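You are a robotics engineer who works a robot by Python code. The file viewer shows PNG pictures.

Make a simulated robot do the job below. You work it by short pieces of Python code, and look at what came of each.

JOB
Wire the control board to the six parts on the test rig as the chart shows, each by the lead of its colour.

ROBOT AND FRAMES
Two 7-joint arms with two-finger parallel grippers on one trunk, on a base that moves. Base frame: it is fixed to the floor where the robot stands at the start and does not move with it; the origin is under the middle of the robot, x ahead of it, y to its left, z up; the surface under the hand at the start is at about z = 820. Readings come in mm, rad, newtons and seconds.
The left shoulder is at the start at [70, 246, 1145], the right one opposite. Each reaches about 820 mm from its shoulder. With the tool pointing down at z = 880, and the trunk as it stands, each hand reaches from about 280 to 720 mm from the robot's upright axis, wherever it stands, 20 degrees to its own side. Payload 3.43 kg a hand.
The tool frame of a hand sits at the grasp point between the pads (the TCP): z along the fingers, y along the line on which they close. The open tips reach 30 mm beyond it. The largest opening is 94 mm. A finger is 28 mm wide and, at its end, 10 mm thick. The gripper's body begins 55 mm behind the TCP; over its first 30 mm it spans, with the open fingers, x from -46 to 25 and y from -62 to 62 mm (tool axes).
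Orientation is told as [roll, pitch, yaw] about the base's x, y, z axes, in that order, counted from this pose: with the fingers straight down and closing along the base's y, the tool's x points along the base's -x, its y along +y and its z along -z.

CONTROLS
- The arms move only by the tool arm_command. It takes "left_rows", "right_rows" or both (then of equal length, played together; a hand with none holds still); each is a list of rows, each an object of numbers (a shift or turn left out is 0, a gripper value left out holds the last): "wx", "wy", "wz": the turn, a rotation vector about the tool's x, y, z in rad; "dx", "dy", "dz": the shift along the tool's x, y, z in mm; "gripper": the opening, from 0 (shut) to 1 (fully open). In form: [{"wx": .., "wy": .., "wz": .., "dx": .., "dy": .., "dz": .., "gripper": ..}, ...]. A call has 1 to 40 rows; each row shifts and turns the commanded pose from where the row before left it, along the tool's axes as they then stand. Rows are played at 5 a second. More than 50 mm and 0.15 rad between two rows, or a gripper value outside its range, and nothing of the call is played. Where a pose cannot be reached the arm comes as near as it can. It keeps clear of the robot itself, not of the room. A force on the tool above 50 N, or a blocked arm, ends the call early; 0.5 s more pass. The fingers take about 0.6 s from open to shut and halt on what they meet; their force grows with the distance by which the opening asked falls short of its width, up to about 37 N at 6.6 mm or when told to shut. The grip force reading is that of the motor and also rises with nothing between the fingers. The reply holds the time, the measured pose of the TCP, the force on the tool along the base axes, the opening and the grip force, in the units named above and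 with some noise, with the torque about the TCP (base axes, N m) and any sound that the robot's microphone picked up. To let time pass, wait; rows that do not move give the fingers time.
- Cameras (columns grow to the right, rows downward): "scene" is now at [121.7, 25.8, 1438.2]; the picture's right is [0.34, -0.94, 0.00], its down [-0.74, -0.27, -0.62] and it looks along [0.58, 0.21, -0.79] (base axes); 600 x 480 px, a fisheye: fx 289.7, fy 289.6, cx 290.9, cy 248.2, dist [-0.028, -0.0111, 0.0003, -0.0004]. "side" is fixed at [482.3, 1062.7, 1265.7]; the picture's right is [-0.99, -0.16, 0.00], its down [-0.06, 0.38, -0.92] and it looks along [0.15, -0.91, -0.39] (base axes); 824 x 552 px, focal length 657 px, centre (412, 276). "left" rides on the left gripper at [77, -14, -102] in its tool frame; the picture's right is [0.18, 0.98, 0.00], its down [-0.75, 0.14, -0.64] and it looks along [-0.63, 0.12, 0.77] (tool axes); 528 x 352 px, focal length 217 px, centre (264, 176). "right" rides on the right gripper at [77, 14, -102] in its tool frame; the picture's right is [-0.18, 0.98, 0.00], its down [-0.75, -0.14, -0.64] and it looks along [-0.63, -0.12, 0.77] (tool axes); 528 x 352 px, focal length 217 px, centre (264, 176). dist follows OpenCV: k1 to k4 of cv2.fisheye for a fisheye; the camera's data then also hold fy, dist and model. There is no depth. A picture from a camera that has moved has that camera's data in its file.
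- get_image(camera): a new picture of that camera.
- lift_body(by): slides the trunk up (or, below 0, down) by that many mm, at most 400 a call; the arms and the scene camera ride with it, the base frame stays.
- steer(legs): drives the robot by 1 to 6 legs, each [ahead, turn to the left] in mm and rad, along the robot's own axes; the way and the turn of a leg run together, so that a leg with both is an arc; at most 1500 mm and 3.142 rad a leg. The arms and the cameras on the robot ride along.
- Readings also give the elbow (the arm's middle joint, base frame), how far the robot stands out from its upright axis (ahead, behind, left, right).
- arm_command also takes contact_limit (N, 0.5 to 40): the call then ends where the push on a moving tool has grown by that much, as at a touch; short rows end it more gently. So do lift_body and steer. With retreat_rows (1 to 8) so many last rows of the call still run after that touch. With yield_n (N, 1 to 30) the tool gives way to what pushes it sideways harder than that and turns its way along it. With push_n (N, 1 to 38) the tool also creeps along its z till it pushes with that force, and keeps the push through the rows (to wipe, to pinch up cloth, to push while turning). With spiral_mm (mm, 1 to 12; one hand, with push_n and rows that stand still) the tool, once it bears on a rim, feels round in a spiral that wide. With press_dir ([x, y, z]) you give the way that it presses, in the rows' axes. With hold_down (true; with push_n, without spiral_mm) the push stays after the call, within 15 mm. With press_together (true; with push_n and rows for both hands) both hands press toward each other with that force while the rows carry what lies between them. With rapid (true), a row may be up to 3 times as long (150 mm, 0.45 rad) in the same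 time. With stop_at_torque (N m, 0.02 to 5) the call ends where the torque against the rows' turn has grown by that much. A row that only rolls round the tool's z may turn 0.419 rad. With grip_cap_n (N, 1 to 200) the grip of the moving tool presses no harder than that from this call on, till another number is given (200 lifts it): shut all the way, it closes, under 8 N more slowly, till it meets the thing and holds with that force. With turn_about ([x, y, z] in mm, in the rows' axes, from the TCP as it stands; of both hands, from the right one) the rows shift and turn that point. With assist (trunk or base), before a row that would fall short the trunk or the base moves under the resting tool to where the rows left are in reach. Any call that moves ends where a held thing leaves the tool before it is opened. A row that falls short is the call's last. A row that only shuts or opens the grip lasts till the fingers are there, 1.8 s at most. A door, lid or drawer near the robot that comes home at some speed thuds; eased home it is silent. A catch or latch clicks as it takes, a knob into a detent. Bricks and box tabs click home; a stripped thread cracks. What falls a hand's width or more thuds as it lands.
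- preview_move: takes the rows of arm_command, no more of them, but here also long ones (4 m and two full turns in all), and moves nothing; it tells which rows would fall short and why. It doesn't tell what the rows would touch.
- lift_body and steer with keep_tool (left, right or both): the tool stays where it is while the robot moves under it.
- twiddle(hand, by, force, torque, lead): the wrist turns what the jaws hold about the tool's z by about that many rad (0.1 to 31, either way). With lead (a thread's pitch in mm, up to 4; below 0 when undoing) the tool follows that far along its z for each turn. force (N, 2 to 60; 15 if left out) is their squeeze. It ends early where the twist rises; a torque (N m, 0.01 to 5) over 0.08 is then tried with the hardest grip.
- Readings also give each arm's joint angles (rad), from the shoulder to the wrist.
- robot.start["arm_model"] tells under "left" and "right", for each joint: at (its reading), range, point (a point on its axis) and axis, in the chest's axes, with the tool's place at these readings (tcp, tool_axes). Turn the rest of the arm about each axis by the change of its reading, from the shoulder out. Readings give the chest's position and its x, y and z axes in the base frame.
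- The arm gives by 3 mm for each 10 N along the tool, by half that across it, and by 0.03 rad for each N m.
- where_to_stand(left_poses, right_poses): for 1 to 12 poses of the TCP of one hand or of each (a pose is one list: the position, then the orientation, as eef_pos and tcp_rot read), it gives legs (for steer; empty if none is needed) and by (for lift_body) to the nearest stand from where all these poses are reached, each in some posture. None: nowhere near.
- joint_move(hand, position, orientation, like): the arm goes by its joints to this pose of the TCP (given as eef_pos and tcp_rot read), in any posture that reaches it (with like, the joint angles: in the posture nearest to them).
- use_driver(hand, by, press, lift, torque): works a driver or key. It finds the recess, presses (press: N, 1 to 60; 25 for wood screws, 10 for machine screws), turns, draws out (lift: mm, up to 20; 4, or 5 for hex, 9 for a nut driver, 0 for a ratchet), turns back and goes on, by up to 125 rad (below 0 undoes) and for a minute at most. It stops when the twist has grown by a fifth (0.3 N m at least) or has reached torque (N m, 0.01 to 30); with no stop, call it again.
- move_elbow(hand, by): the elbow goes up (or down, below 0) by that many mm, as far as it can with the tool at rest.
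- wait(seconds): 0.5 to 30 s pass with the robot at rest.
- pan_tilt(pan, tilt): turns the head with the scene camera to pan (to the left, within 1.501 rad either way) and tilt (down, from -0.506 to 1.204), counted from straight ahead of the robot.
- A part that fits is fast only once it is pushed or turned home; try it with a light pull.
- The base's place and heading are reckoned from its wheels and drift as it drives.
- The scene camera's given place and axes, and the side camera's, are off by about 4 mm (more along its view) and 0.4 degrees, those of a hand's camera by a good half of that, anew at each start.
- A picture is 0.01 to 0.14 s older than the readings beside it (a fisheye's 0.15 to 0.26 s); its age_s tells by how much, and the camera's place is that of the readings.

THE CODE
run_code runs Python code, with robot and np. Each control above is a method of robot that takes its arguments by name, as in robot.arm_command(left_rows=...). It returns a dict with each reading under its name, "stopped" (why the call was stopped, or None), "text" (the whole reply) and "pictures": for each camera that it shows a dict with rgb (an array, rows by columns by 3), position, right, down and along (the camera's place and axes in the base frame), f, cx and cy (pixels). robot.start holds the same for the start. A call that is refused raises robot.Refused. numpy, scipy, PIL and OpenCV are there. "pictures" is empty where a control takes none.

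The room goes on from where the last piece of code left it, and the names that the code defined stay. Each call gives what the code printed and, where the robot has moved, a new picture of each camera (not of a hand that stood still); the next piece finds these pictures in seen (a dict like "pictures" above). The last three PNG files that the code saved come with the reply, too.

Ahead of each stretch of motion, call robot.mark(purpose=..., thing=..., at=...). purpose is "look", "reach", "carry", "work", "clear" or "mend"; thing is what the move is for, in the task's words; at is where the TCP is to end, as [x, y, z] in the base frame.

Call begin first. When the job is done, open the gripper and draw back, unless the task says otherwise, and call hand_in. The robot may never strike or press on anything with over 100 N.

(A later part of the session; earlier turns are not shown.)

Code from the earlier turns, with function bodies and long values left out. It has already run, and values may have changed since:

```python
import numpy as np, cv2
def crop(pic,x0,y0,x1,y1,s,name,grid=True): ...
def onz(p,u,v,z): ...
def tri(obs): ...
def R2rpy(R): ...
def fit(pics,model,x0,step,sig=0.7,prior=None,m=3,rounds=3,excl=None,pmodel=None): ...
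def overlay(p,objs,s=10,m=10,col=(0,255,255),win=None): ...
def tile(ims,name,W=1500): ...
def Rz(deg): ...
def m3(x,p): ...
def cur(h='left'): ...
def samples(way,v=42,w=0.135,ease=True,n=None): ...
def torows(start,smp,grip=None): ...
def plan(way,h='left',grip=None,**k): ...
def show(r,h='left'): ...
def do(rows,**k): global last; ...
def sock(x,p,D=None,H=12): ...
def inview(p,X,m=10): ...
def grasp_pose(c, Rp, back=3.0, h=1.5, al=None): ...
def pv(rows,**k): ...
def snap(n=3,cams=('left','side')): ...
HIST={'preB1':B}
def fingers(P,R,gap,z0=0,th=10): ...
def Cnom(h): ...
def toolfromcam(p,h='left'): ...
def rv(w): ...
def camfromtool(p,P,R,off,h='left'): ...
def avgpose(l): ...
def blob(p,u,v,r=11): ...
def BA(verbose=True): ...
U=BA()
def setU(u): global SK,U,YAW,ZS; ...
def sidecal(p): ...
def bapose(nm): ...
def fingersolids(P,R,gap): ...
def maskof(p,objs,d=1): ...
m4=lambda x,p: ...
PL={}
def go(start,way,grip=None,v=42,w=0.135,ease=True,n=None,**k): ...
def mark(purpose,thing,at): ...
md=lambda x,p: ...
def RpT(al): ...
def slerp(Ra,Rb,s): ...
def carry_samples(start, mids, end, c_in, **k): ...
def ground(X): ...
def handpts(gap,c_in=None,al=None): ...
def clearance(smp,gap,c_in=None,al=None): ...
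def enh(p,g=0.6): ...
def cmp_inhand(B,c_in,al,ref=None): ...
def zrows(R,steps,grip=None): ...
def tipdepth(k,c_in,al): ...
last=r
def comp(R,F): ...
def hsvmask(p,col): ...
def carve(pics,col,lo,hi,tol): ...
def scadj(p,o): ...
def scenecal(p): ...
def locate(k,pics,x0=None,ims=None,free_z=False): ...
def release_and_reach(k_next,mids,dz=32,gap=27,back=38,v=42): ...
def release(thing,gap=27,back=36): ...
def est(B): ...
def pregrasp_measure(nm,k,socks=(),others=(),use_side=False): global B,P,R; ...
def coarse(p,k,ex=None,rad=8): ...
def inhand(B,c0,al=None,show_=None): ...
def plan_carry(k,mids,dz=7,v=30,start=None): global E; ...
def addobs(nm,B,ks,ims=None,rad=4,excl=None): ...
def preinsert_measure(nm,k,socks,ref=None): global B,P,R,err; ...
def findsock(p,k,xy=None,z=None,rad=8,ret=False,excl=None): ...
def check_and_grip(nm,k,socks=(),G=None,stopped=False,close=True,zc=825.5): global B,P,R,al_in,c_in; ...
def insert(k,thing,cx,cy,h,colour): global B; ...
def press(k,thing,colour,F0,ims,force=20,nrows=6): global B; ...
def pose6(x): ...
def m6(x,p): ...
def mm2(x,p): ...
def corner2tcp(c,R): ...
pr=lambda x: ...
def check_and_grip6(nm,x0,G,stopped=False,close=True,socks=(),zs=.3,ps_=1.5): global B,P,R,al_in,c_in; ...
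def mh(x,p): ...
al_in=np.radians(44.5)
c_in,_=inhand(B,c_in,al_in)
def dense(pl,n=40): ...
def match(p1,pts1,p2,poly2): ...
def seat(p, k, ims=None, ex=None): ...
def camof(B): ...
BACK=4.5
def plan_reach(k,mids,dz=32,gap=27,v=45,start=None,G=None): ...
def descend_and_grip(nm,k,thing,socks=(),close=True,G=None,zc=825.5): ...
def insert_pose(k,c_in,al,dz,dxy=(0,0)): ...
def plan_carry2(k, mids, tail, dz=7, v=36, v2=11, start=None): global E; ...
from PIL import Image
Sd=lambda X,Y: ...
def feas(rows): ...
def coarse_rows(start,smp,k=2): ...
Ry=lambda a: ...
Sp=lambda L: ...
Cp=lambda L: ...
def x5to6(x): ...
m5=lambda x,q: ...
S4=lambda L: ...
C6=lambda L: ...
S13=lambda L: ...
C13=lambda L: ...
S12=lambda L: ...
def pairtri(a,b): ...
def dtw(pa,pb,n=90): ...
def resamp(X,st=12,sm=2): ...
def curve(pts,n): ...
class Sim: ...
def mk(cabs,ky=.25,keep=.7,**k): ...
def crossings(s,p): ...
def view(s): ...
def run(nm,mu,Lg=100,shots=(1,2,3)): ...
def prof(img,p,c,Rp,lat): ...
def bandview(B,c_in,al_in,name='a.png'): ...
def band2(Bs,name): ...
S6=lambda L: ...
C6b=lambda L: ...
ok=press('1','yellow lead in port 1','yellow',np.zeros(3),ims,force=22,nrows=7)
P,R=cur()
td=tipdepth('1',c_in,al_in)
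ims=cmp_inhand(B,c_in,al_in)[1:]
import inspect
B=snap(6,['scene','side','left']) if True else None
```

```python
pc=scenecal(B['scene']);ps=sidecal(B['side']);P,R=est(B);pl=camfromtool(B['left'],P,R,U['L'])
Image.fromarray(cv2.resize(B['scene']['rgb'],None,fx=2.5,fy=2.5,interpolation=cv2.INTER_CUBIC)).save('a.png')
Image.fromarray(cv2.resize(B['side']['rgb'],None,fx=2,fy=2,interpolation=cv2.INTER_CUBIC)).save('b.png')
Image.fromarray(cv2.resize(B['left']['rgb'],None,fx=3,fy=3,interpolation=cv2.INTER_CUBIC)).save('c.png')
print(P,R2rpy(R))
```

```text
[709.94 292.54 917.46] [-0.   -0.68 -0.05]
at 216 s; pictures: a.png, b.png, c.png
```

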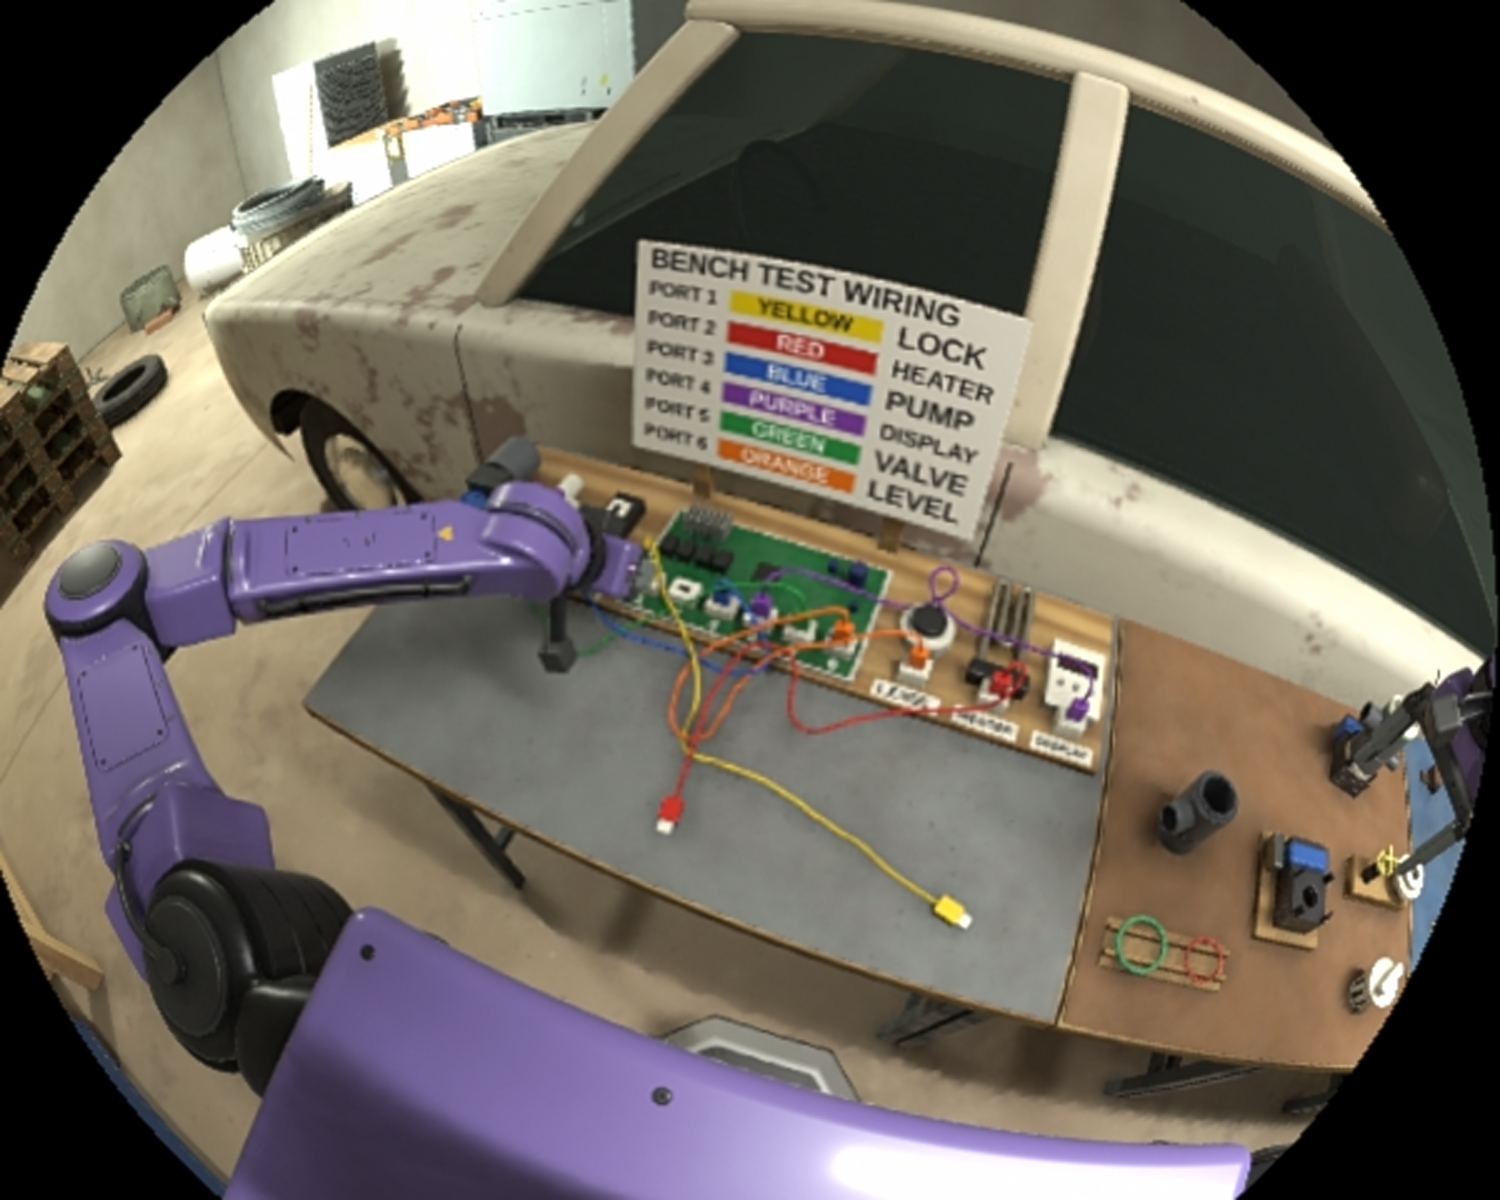

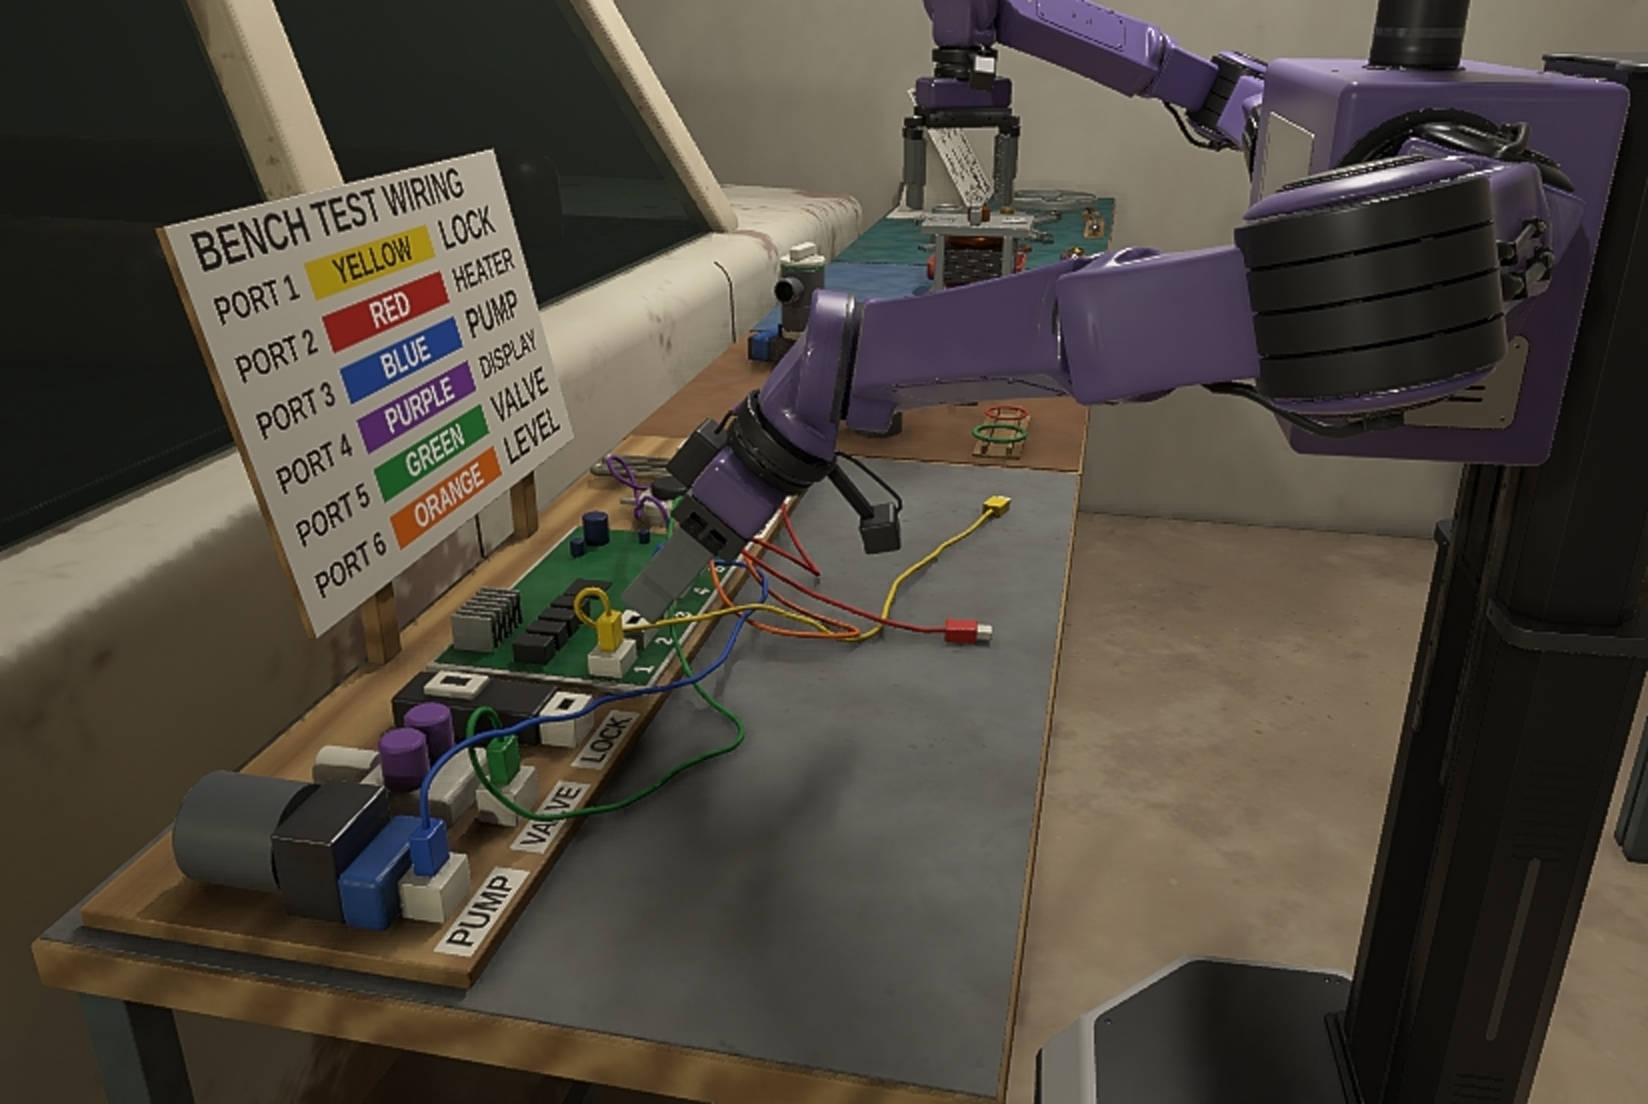

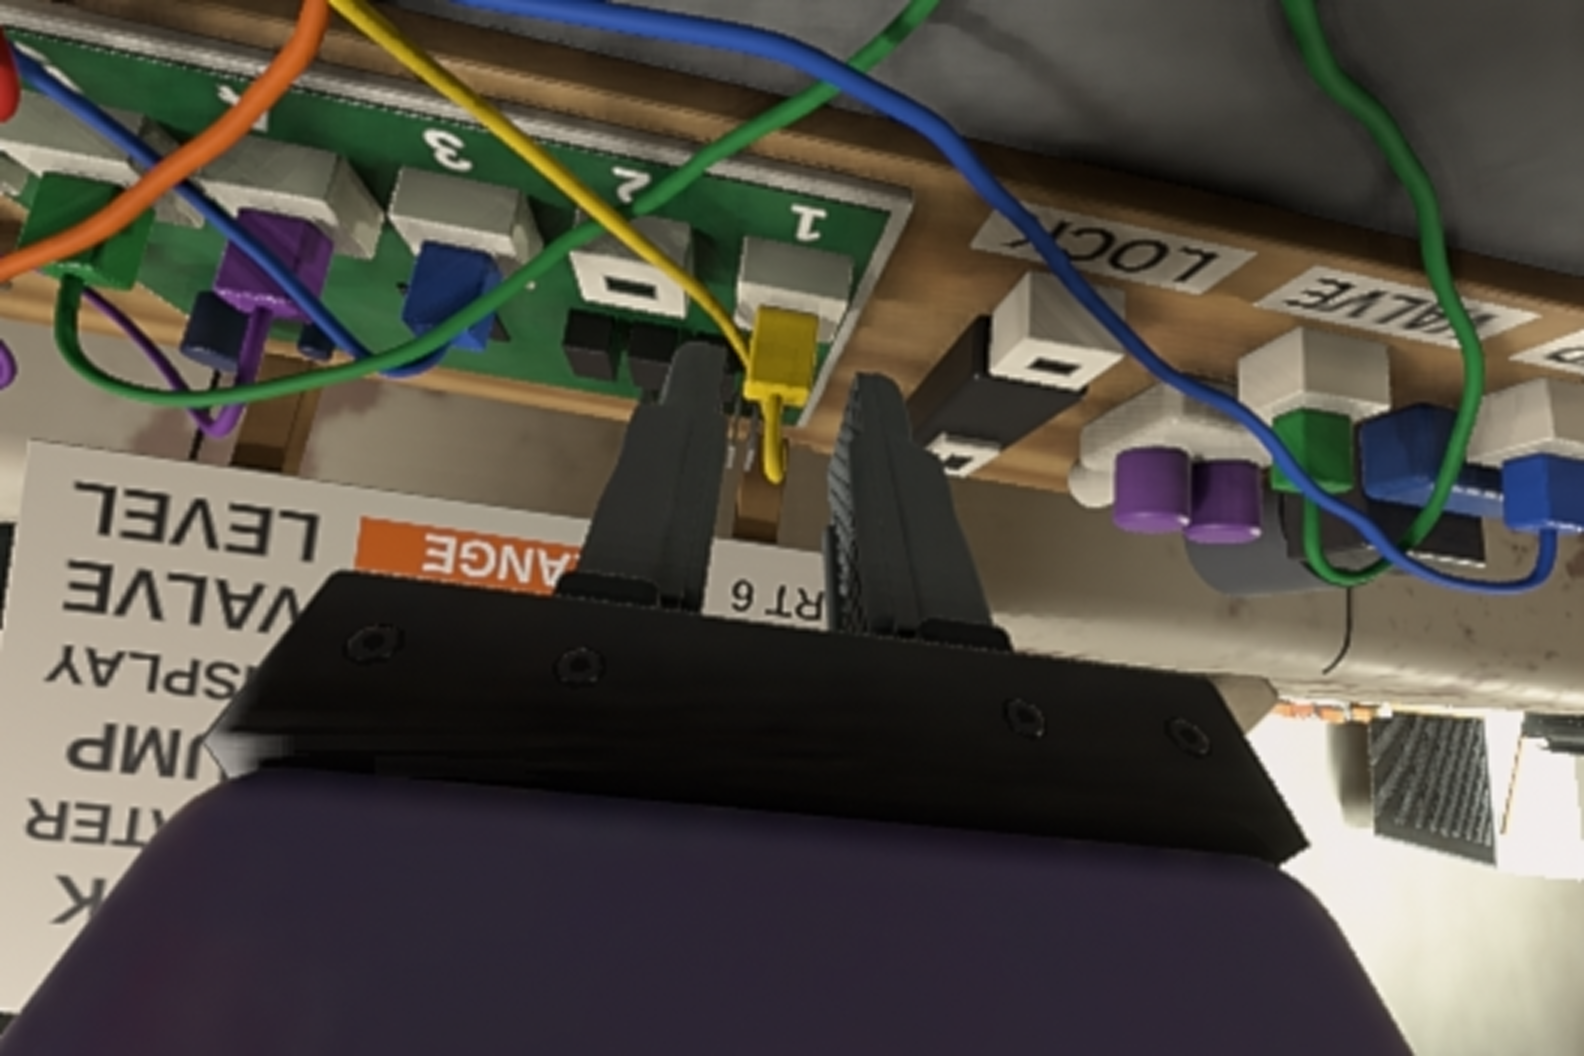

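```python
B=snap(10,['scene','side']);pc=scenecal(B['scene']);ps=sidecal(B['side'])
X,res=tri([(ps,480.5,315.5),(pc,268.4,324.5)]);print(X,res)
print(onz(ps,480.5,315.5,825.5),onz(pc,268.4,324.5,825.5))
ims=[]
for roll in [0,25,-25,90]:
    x0=[X[0],X[1],177,825.5+8.5*abs(np.sin(np.radians(roll)))-(5.5 if roll==90 else 0),0,roll]
    xs,sd,e=fit([ps],m6,x0,[1,1,3,1,3,3],0.6,prior=lambda x:np.r_[(x[3]-x0[3])/.3,(x[2]-177)/3]);print('side',roll,xs,sd,round(e,2))
    ims.append(overlay(ps,m6(xs,ps),16,6))
    xc,sd,e=fit([pc],m6,[X[0]+6]+x0[1:],[1,1,3,1,3,3],0.8,prior=lambda x:np.r_[(x[3]-x0[3])/.3,(x[4])/1,(x[5]-roll)/2]);print('scene',roll,xc,sd,round(e,2))
    ims.append(overlay(pc,m6(xc,pc),14,6))
tile(ims,'a.png',1900)
crop(ps,455,298,505,332,30,'b.png');crop(pc,250,305,290,342,24,'c.png')
```

```text
[526.79 165.92 824.57] [[-2.1, -0.9], [-0.6, 1.3]]
[523.38 170.36 825.5 ] [530.04 165.59 825.5 ]
side 0 [522.94 170.8  178.83 825.55  -2.27   2.05] [0.11 0.64 1.18 0.3  0.67 0.77] 9.12
scene 0 [530.13 165.47 183.09 825.51  -0.06   1.47] [0.29 0.28 1.03 0.3  0.96 1.77] 5.79
side 25 [522.28 175.19 181.19 829.09 -14.99   5.71] [0.19 0.67 1.39 0.3  0.77 1.25] 10.55
scene 25 [529.51 164.5  181.57 829.08   0.14  24.42] [0.3  0.27 1.06 0.3  0.93 1.82] 5.83
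side -25 [523.19 165.79 177.27 829.06   5.98 -25.97] [0.16 0.7  1.06 0.3  0.58 0.2 ] 9.31
scene -25 [528.93 165.76 184.34 829.1    0.27 -25.2 ] [0.28 0.29 1.08 0.3  0.96 1.77] 6.07
side 90 [522.63 156.62 175.13 828.51   9.32 127.95] [0.14 0.69 1.25 0.3  0.79 0.96] 8.43
scene 90 [528.55 164.75 181.84 828.52   1.16  99.12] [0.33 0.27 1.06 0.3  0.93 1.41] 9.29
at 216 s; pictures: a.png, b.png, c.png
```

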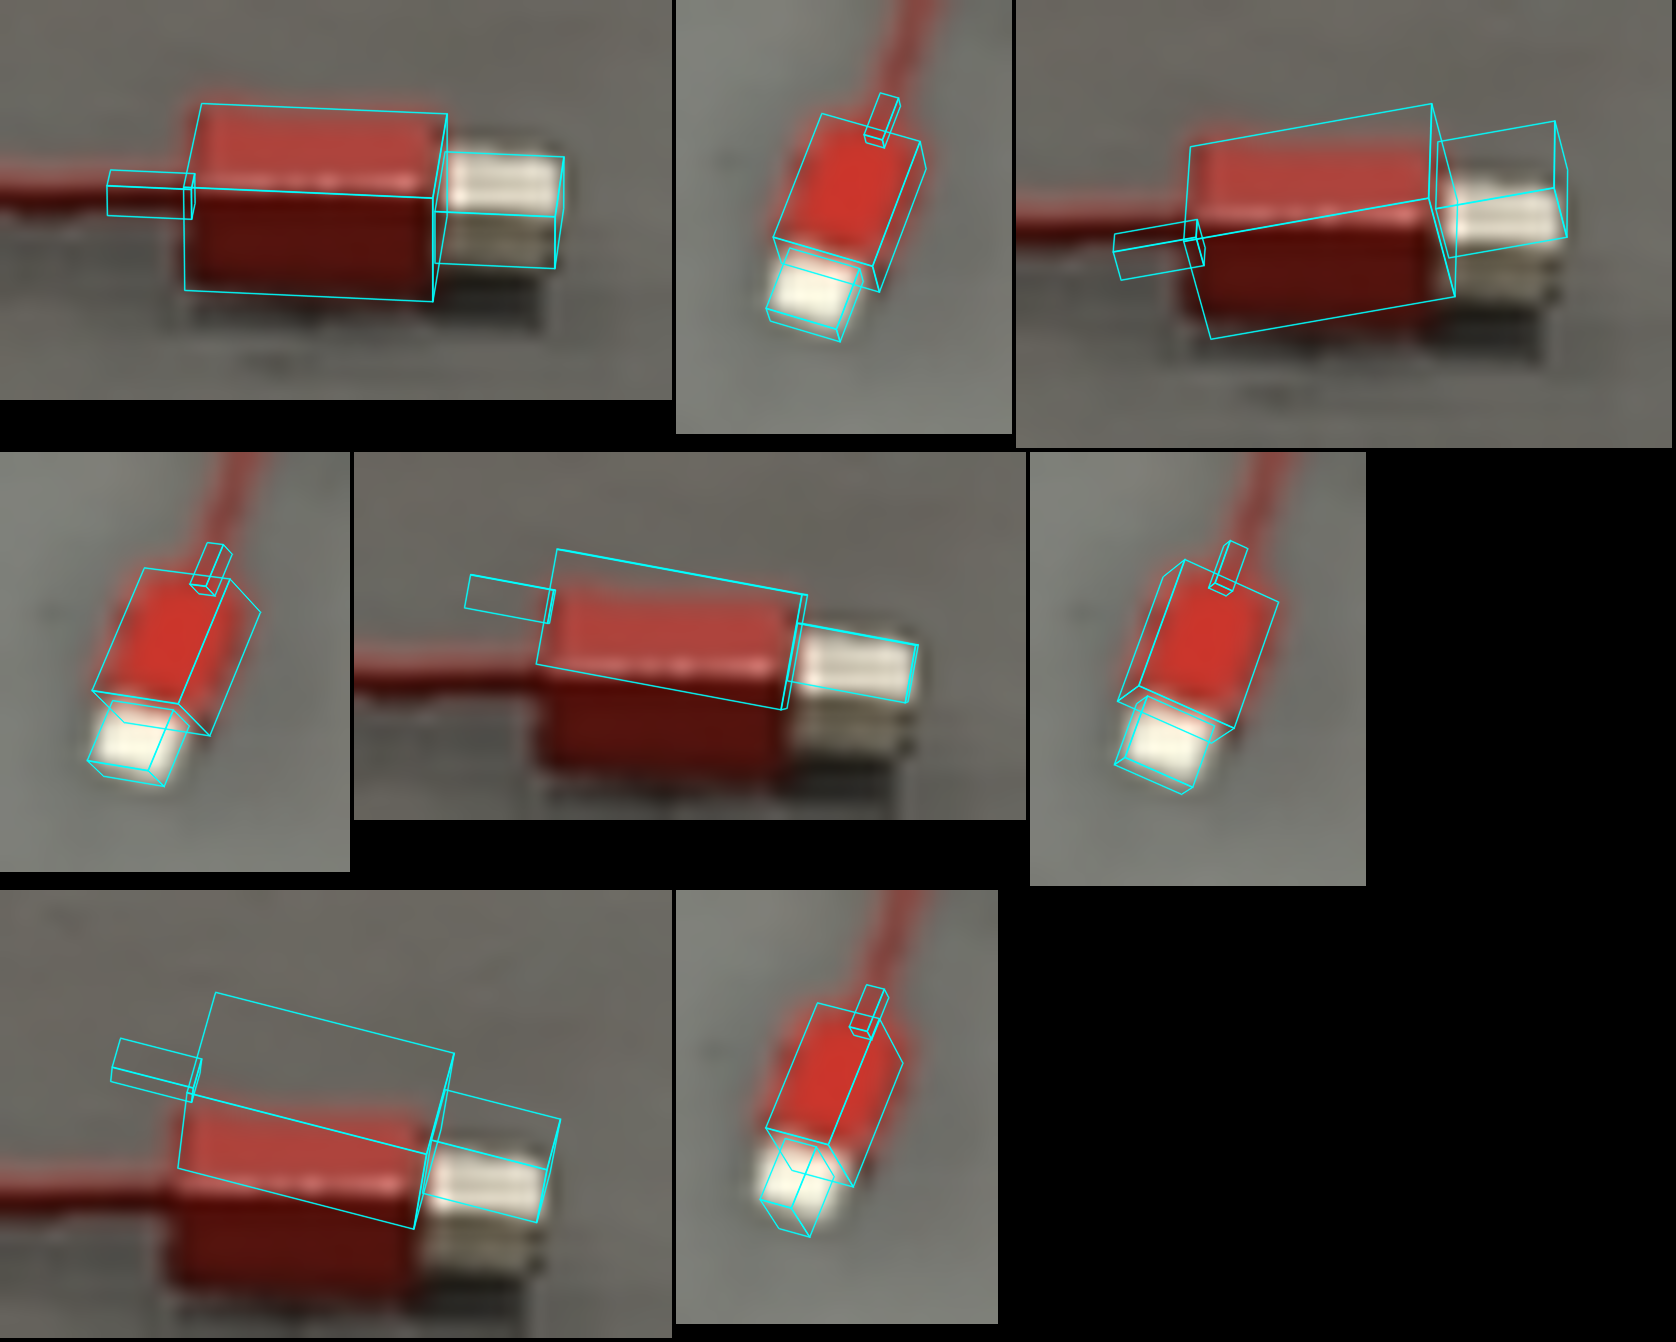

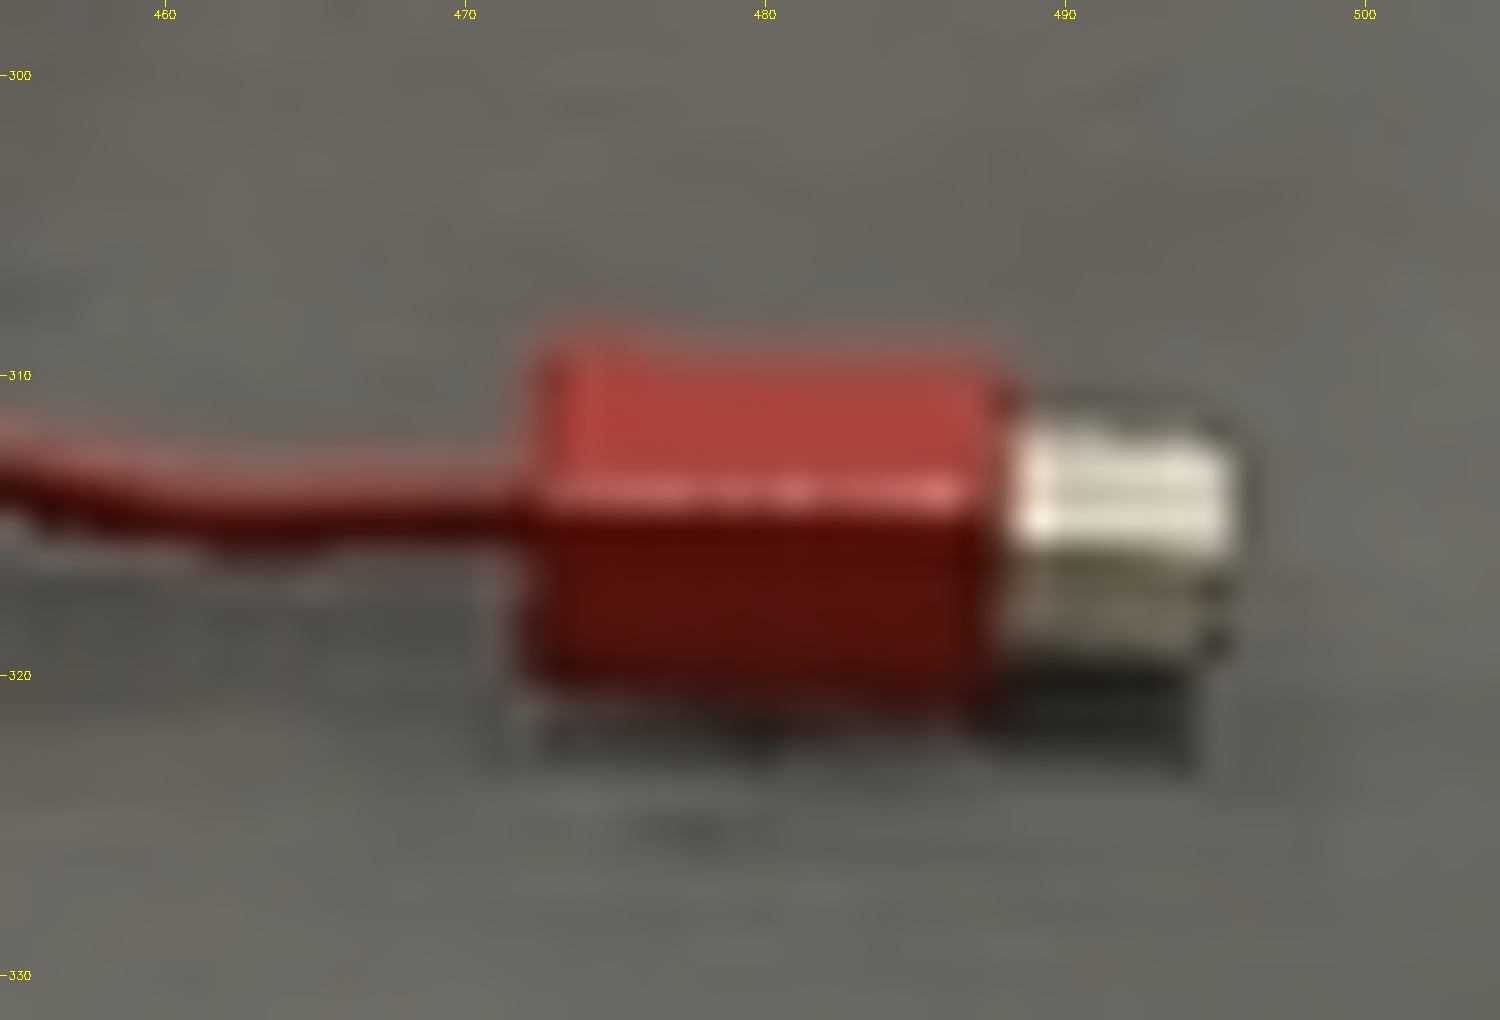

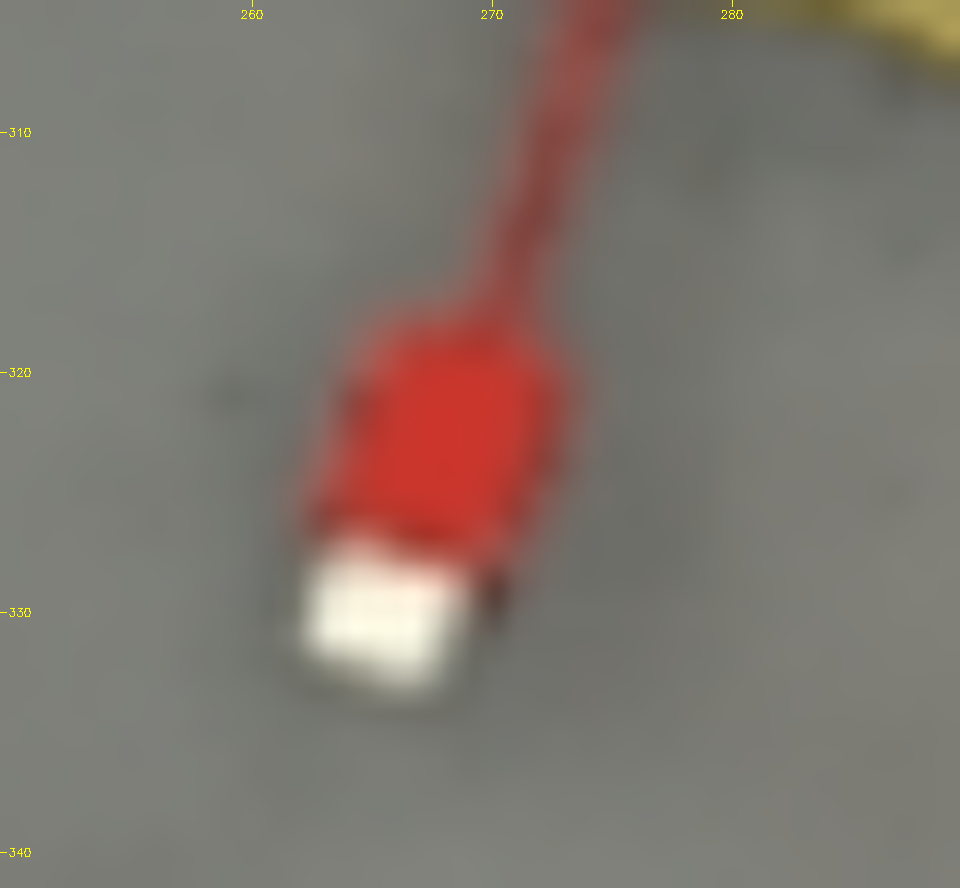

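```python
PL['R2']=(523.2,167.0,180.5)
G=grasp_pose([*PL['R2'][:2],825.5],Rz(PL['R2'][2]),back=BACK,h=1.3);print(G[0],R2rpy(G[1]))
rows,pre=plan_reach('R2',[((668,262,940),.25),((585,200,935),.72)],dz=32)
print(len(rows),pv(rows))
rows2=rows+torows(pre,samples([pre,G],v=12))
print(pv(rows2))
print(last['left_joint_pos'] if 'left_joint_pos' in last else [k for k in last.keys()])
```

```text
[541.68 167.16 851.31] [-0.    0.87  0.01]
  fing [52, 67, 79, 83, 83, 84, 83, 80, 78, 76, 66, 50, 35, 29]
  body [125, 138, 152, 161, 165, 168, 164, 156, 147, 137, 118, 92, 69, 59]
  cam [105, 126, 151, 171, 186, 200, 208, 213, 217, 217, 208, 191, 173, 165]
14 every row is in reach
every row is in reach
['stopped', 'text', 'time_s', 'left_eef_pos', 'left_tcp_rot', 'left_wrist_force', 'left_torque', 'left_finger_gap', 'left_finger_force', 'left_joint angles', 'left_elbow', 'right_eef_pos', 'right_tcp_rot', 'right_wrist_force', 'right_torque', 'right_finger_gap', 'right_finger_force', 'right_joint angles', 'right_elbow', "left joints allow a turn about the tool's z of", 'trunk travel left (down, up)', 'robot x, y, heading', 'stands out', 'chest position', 'chest axes', 'head pan, tilt', 'pictures']
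at 216 s; pictures: scene, side
```

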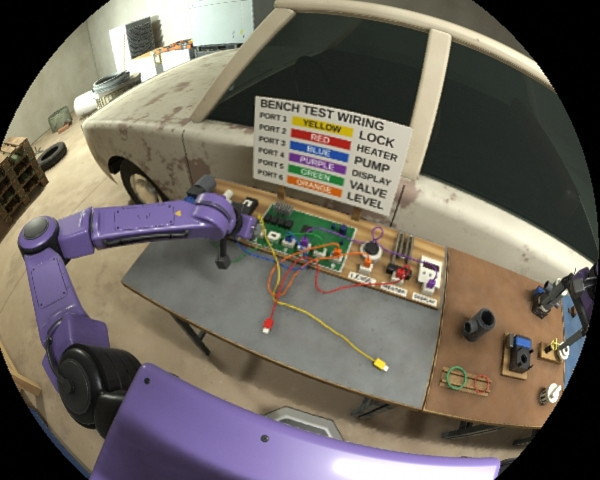

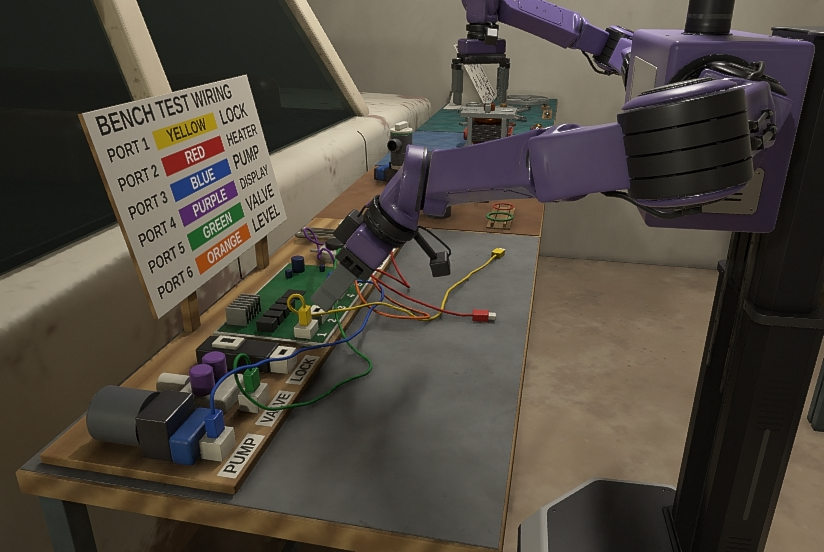

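```python
mark('reach','free plug of the red lead',pre[0]);r=do(rows)
p=pregrasp_measure('pR2','R2',(),use_side=True)
print(P,R2rpy(R))
Image.fromarray(cv2.resize(B['left']['rgb'],None,fx=3,fy=3,interpolation=cv2.INTER_CUBIC)).save('b.png')
```

```text
t 219.1 stop None pos [542.5, 168.7, 883.0] rot [0.0, 0.871, 0.003] F [-0.6, -0.3, 0.2] T [0.02, 0.0, 0.0] gap 26.8 0.1 q [1.796, 0.571, 0.888, 1.644, -0.08, -1.953, 1.401]
  | ["left joints allow a turn about the tool's z of: [5.236, -2.443]"]
R2 [523.48 169.91 183.07] was [523.2 167.  180.5] 10.2
 with side [523.28 169.98 183.25 825.09]
[542.87 168.97 882.95] [0.   0.87 0.  ]
at 219 s; pictures: scene, left, side, a.png, b.png
```

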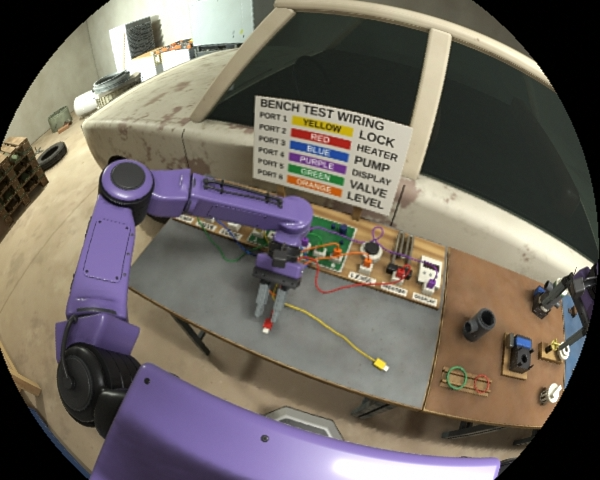

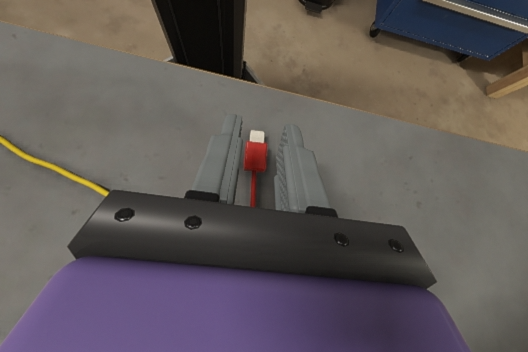

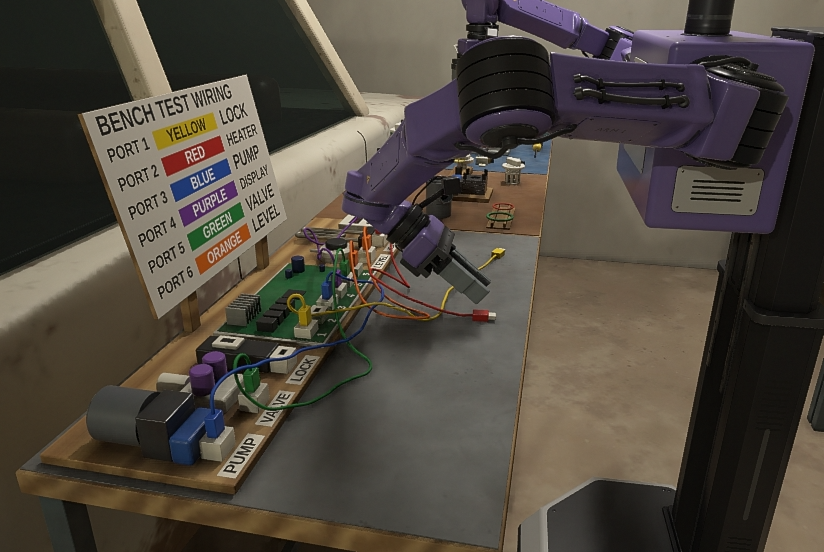

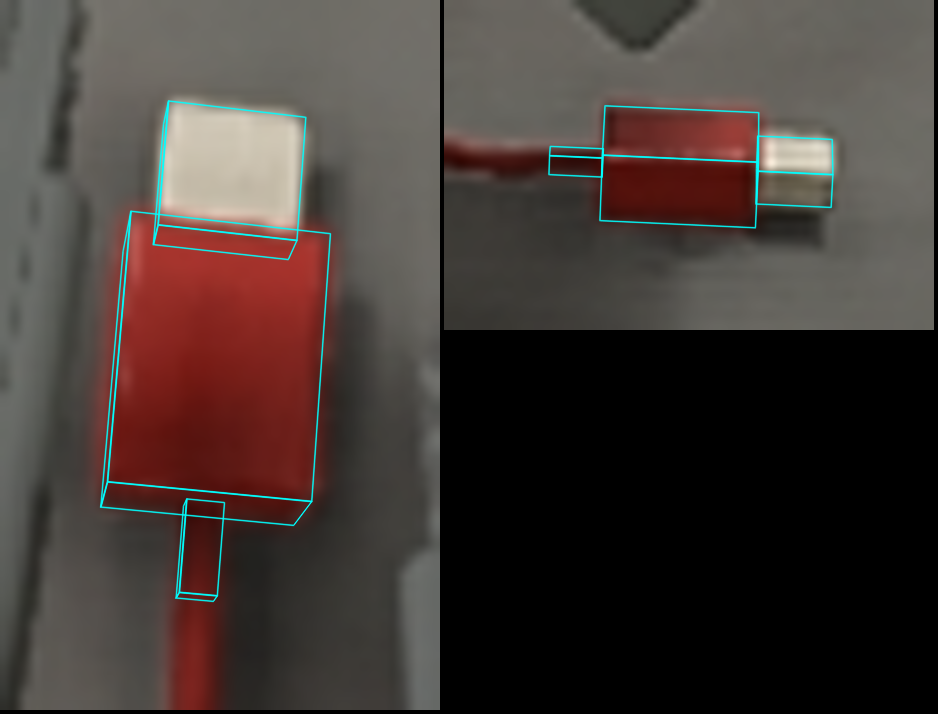

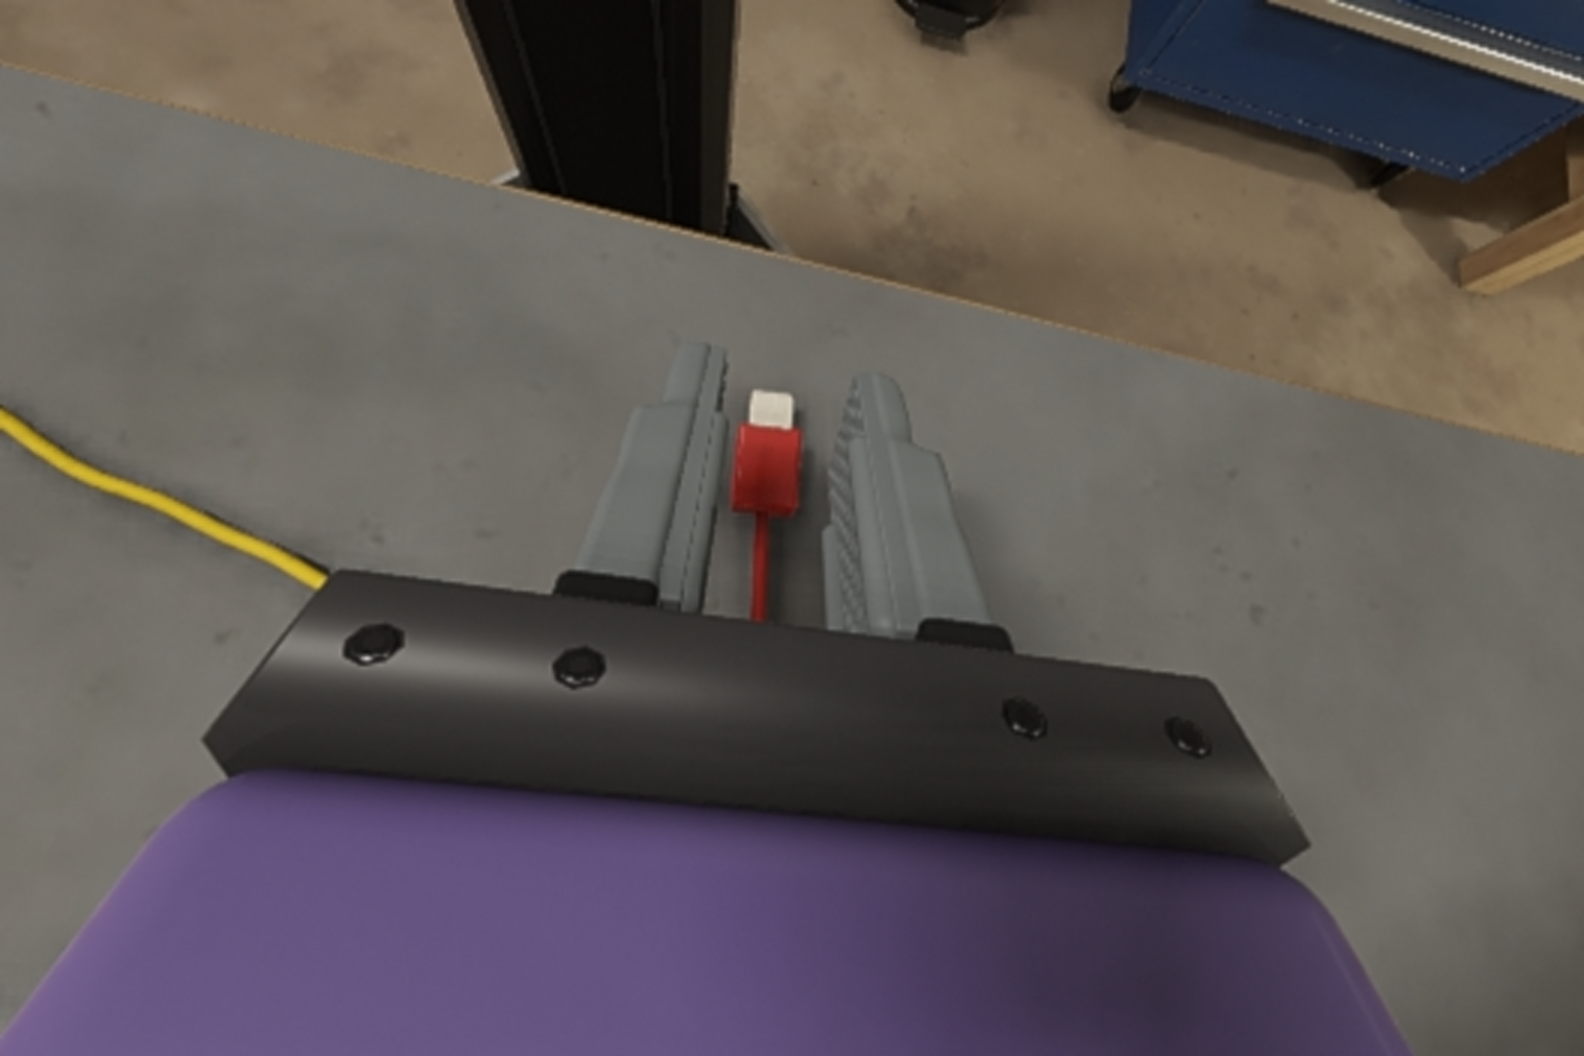

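```python
G=grasp_pose([*PL['R2'][:2],825.5],Rz(PL['R2'][2]),back=BACK,h=1.3)
ok,t=feas(torows((P,R),samples([(P,R),G],v=12)));print(t)
if ok:
    descend_and_grip('R2','R2','free plug of the red lead')
    print(c_in,np.degrees(al_in))
```

```text
every row is in reach
t 221.0 stop None pos [542.3, 171.8, 852.6] rot [0.002, 0.876, 0.057] F [0.3, 0.6, -1.1] T [0.0, -0.01, 0.0] gap 26.8 0.0 q [1.731, 0.571, 0.871, 1.609, -0.136, -1.871, 1.356]
  | ["left joints allow a turn about the tool's z of: [5.236, -2.443]"]
 aim [541.93 170.9  851.31] [0.   0.87 0.05]
 P [542.19 171.29 851.41] plug [524.01 169.45 184.05] z by size 821.3 in tool [-8.2  -0.83 30.62] corner z 821.44 back 4.2
t 221.6 stop None pos [542.3, 171.7, 852.5] rot [0.002, 0.876, 0.057] F [0.3, -0.2, 1.4] T [0.02, 0.02, 0.0] gap 17.0 36.9 q [1.731, 0.571, 0.871, 1.609, -0.136, -1.871, 1.356]
  | ["left joints allow a turn about the tool's z of: [5.236, -2.443]"]
 inhand d [0.13] 11.8 c [-8.11  0.   30.72]
[-8.11  0.   30.72] 39.839835834114446
at 222 s; pictures: scene, left, side, a.png
```

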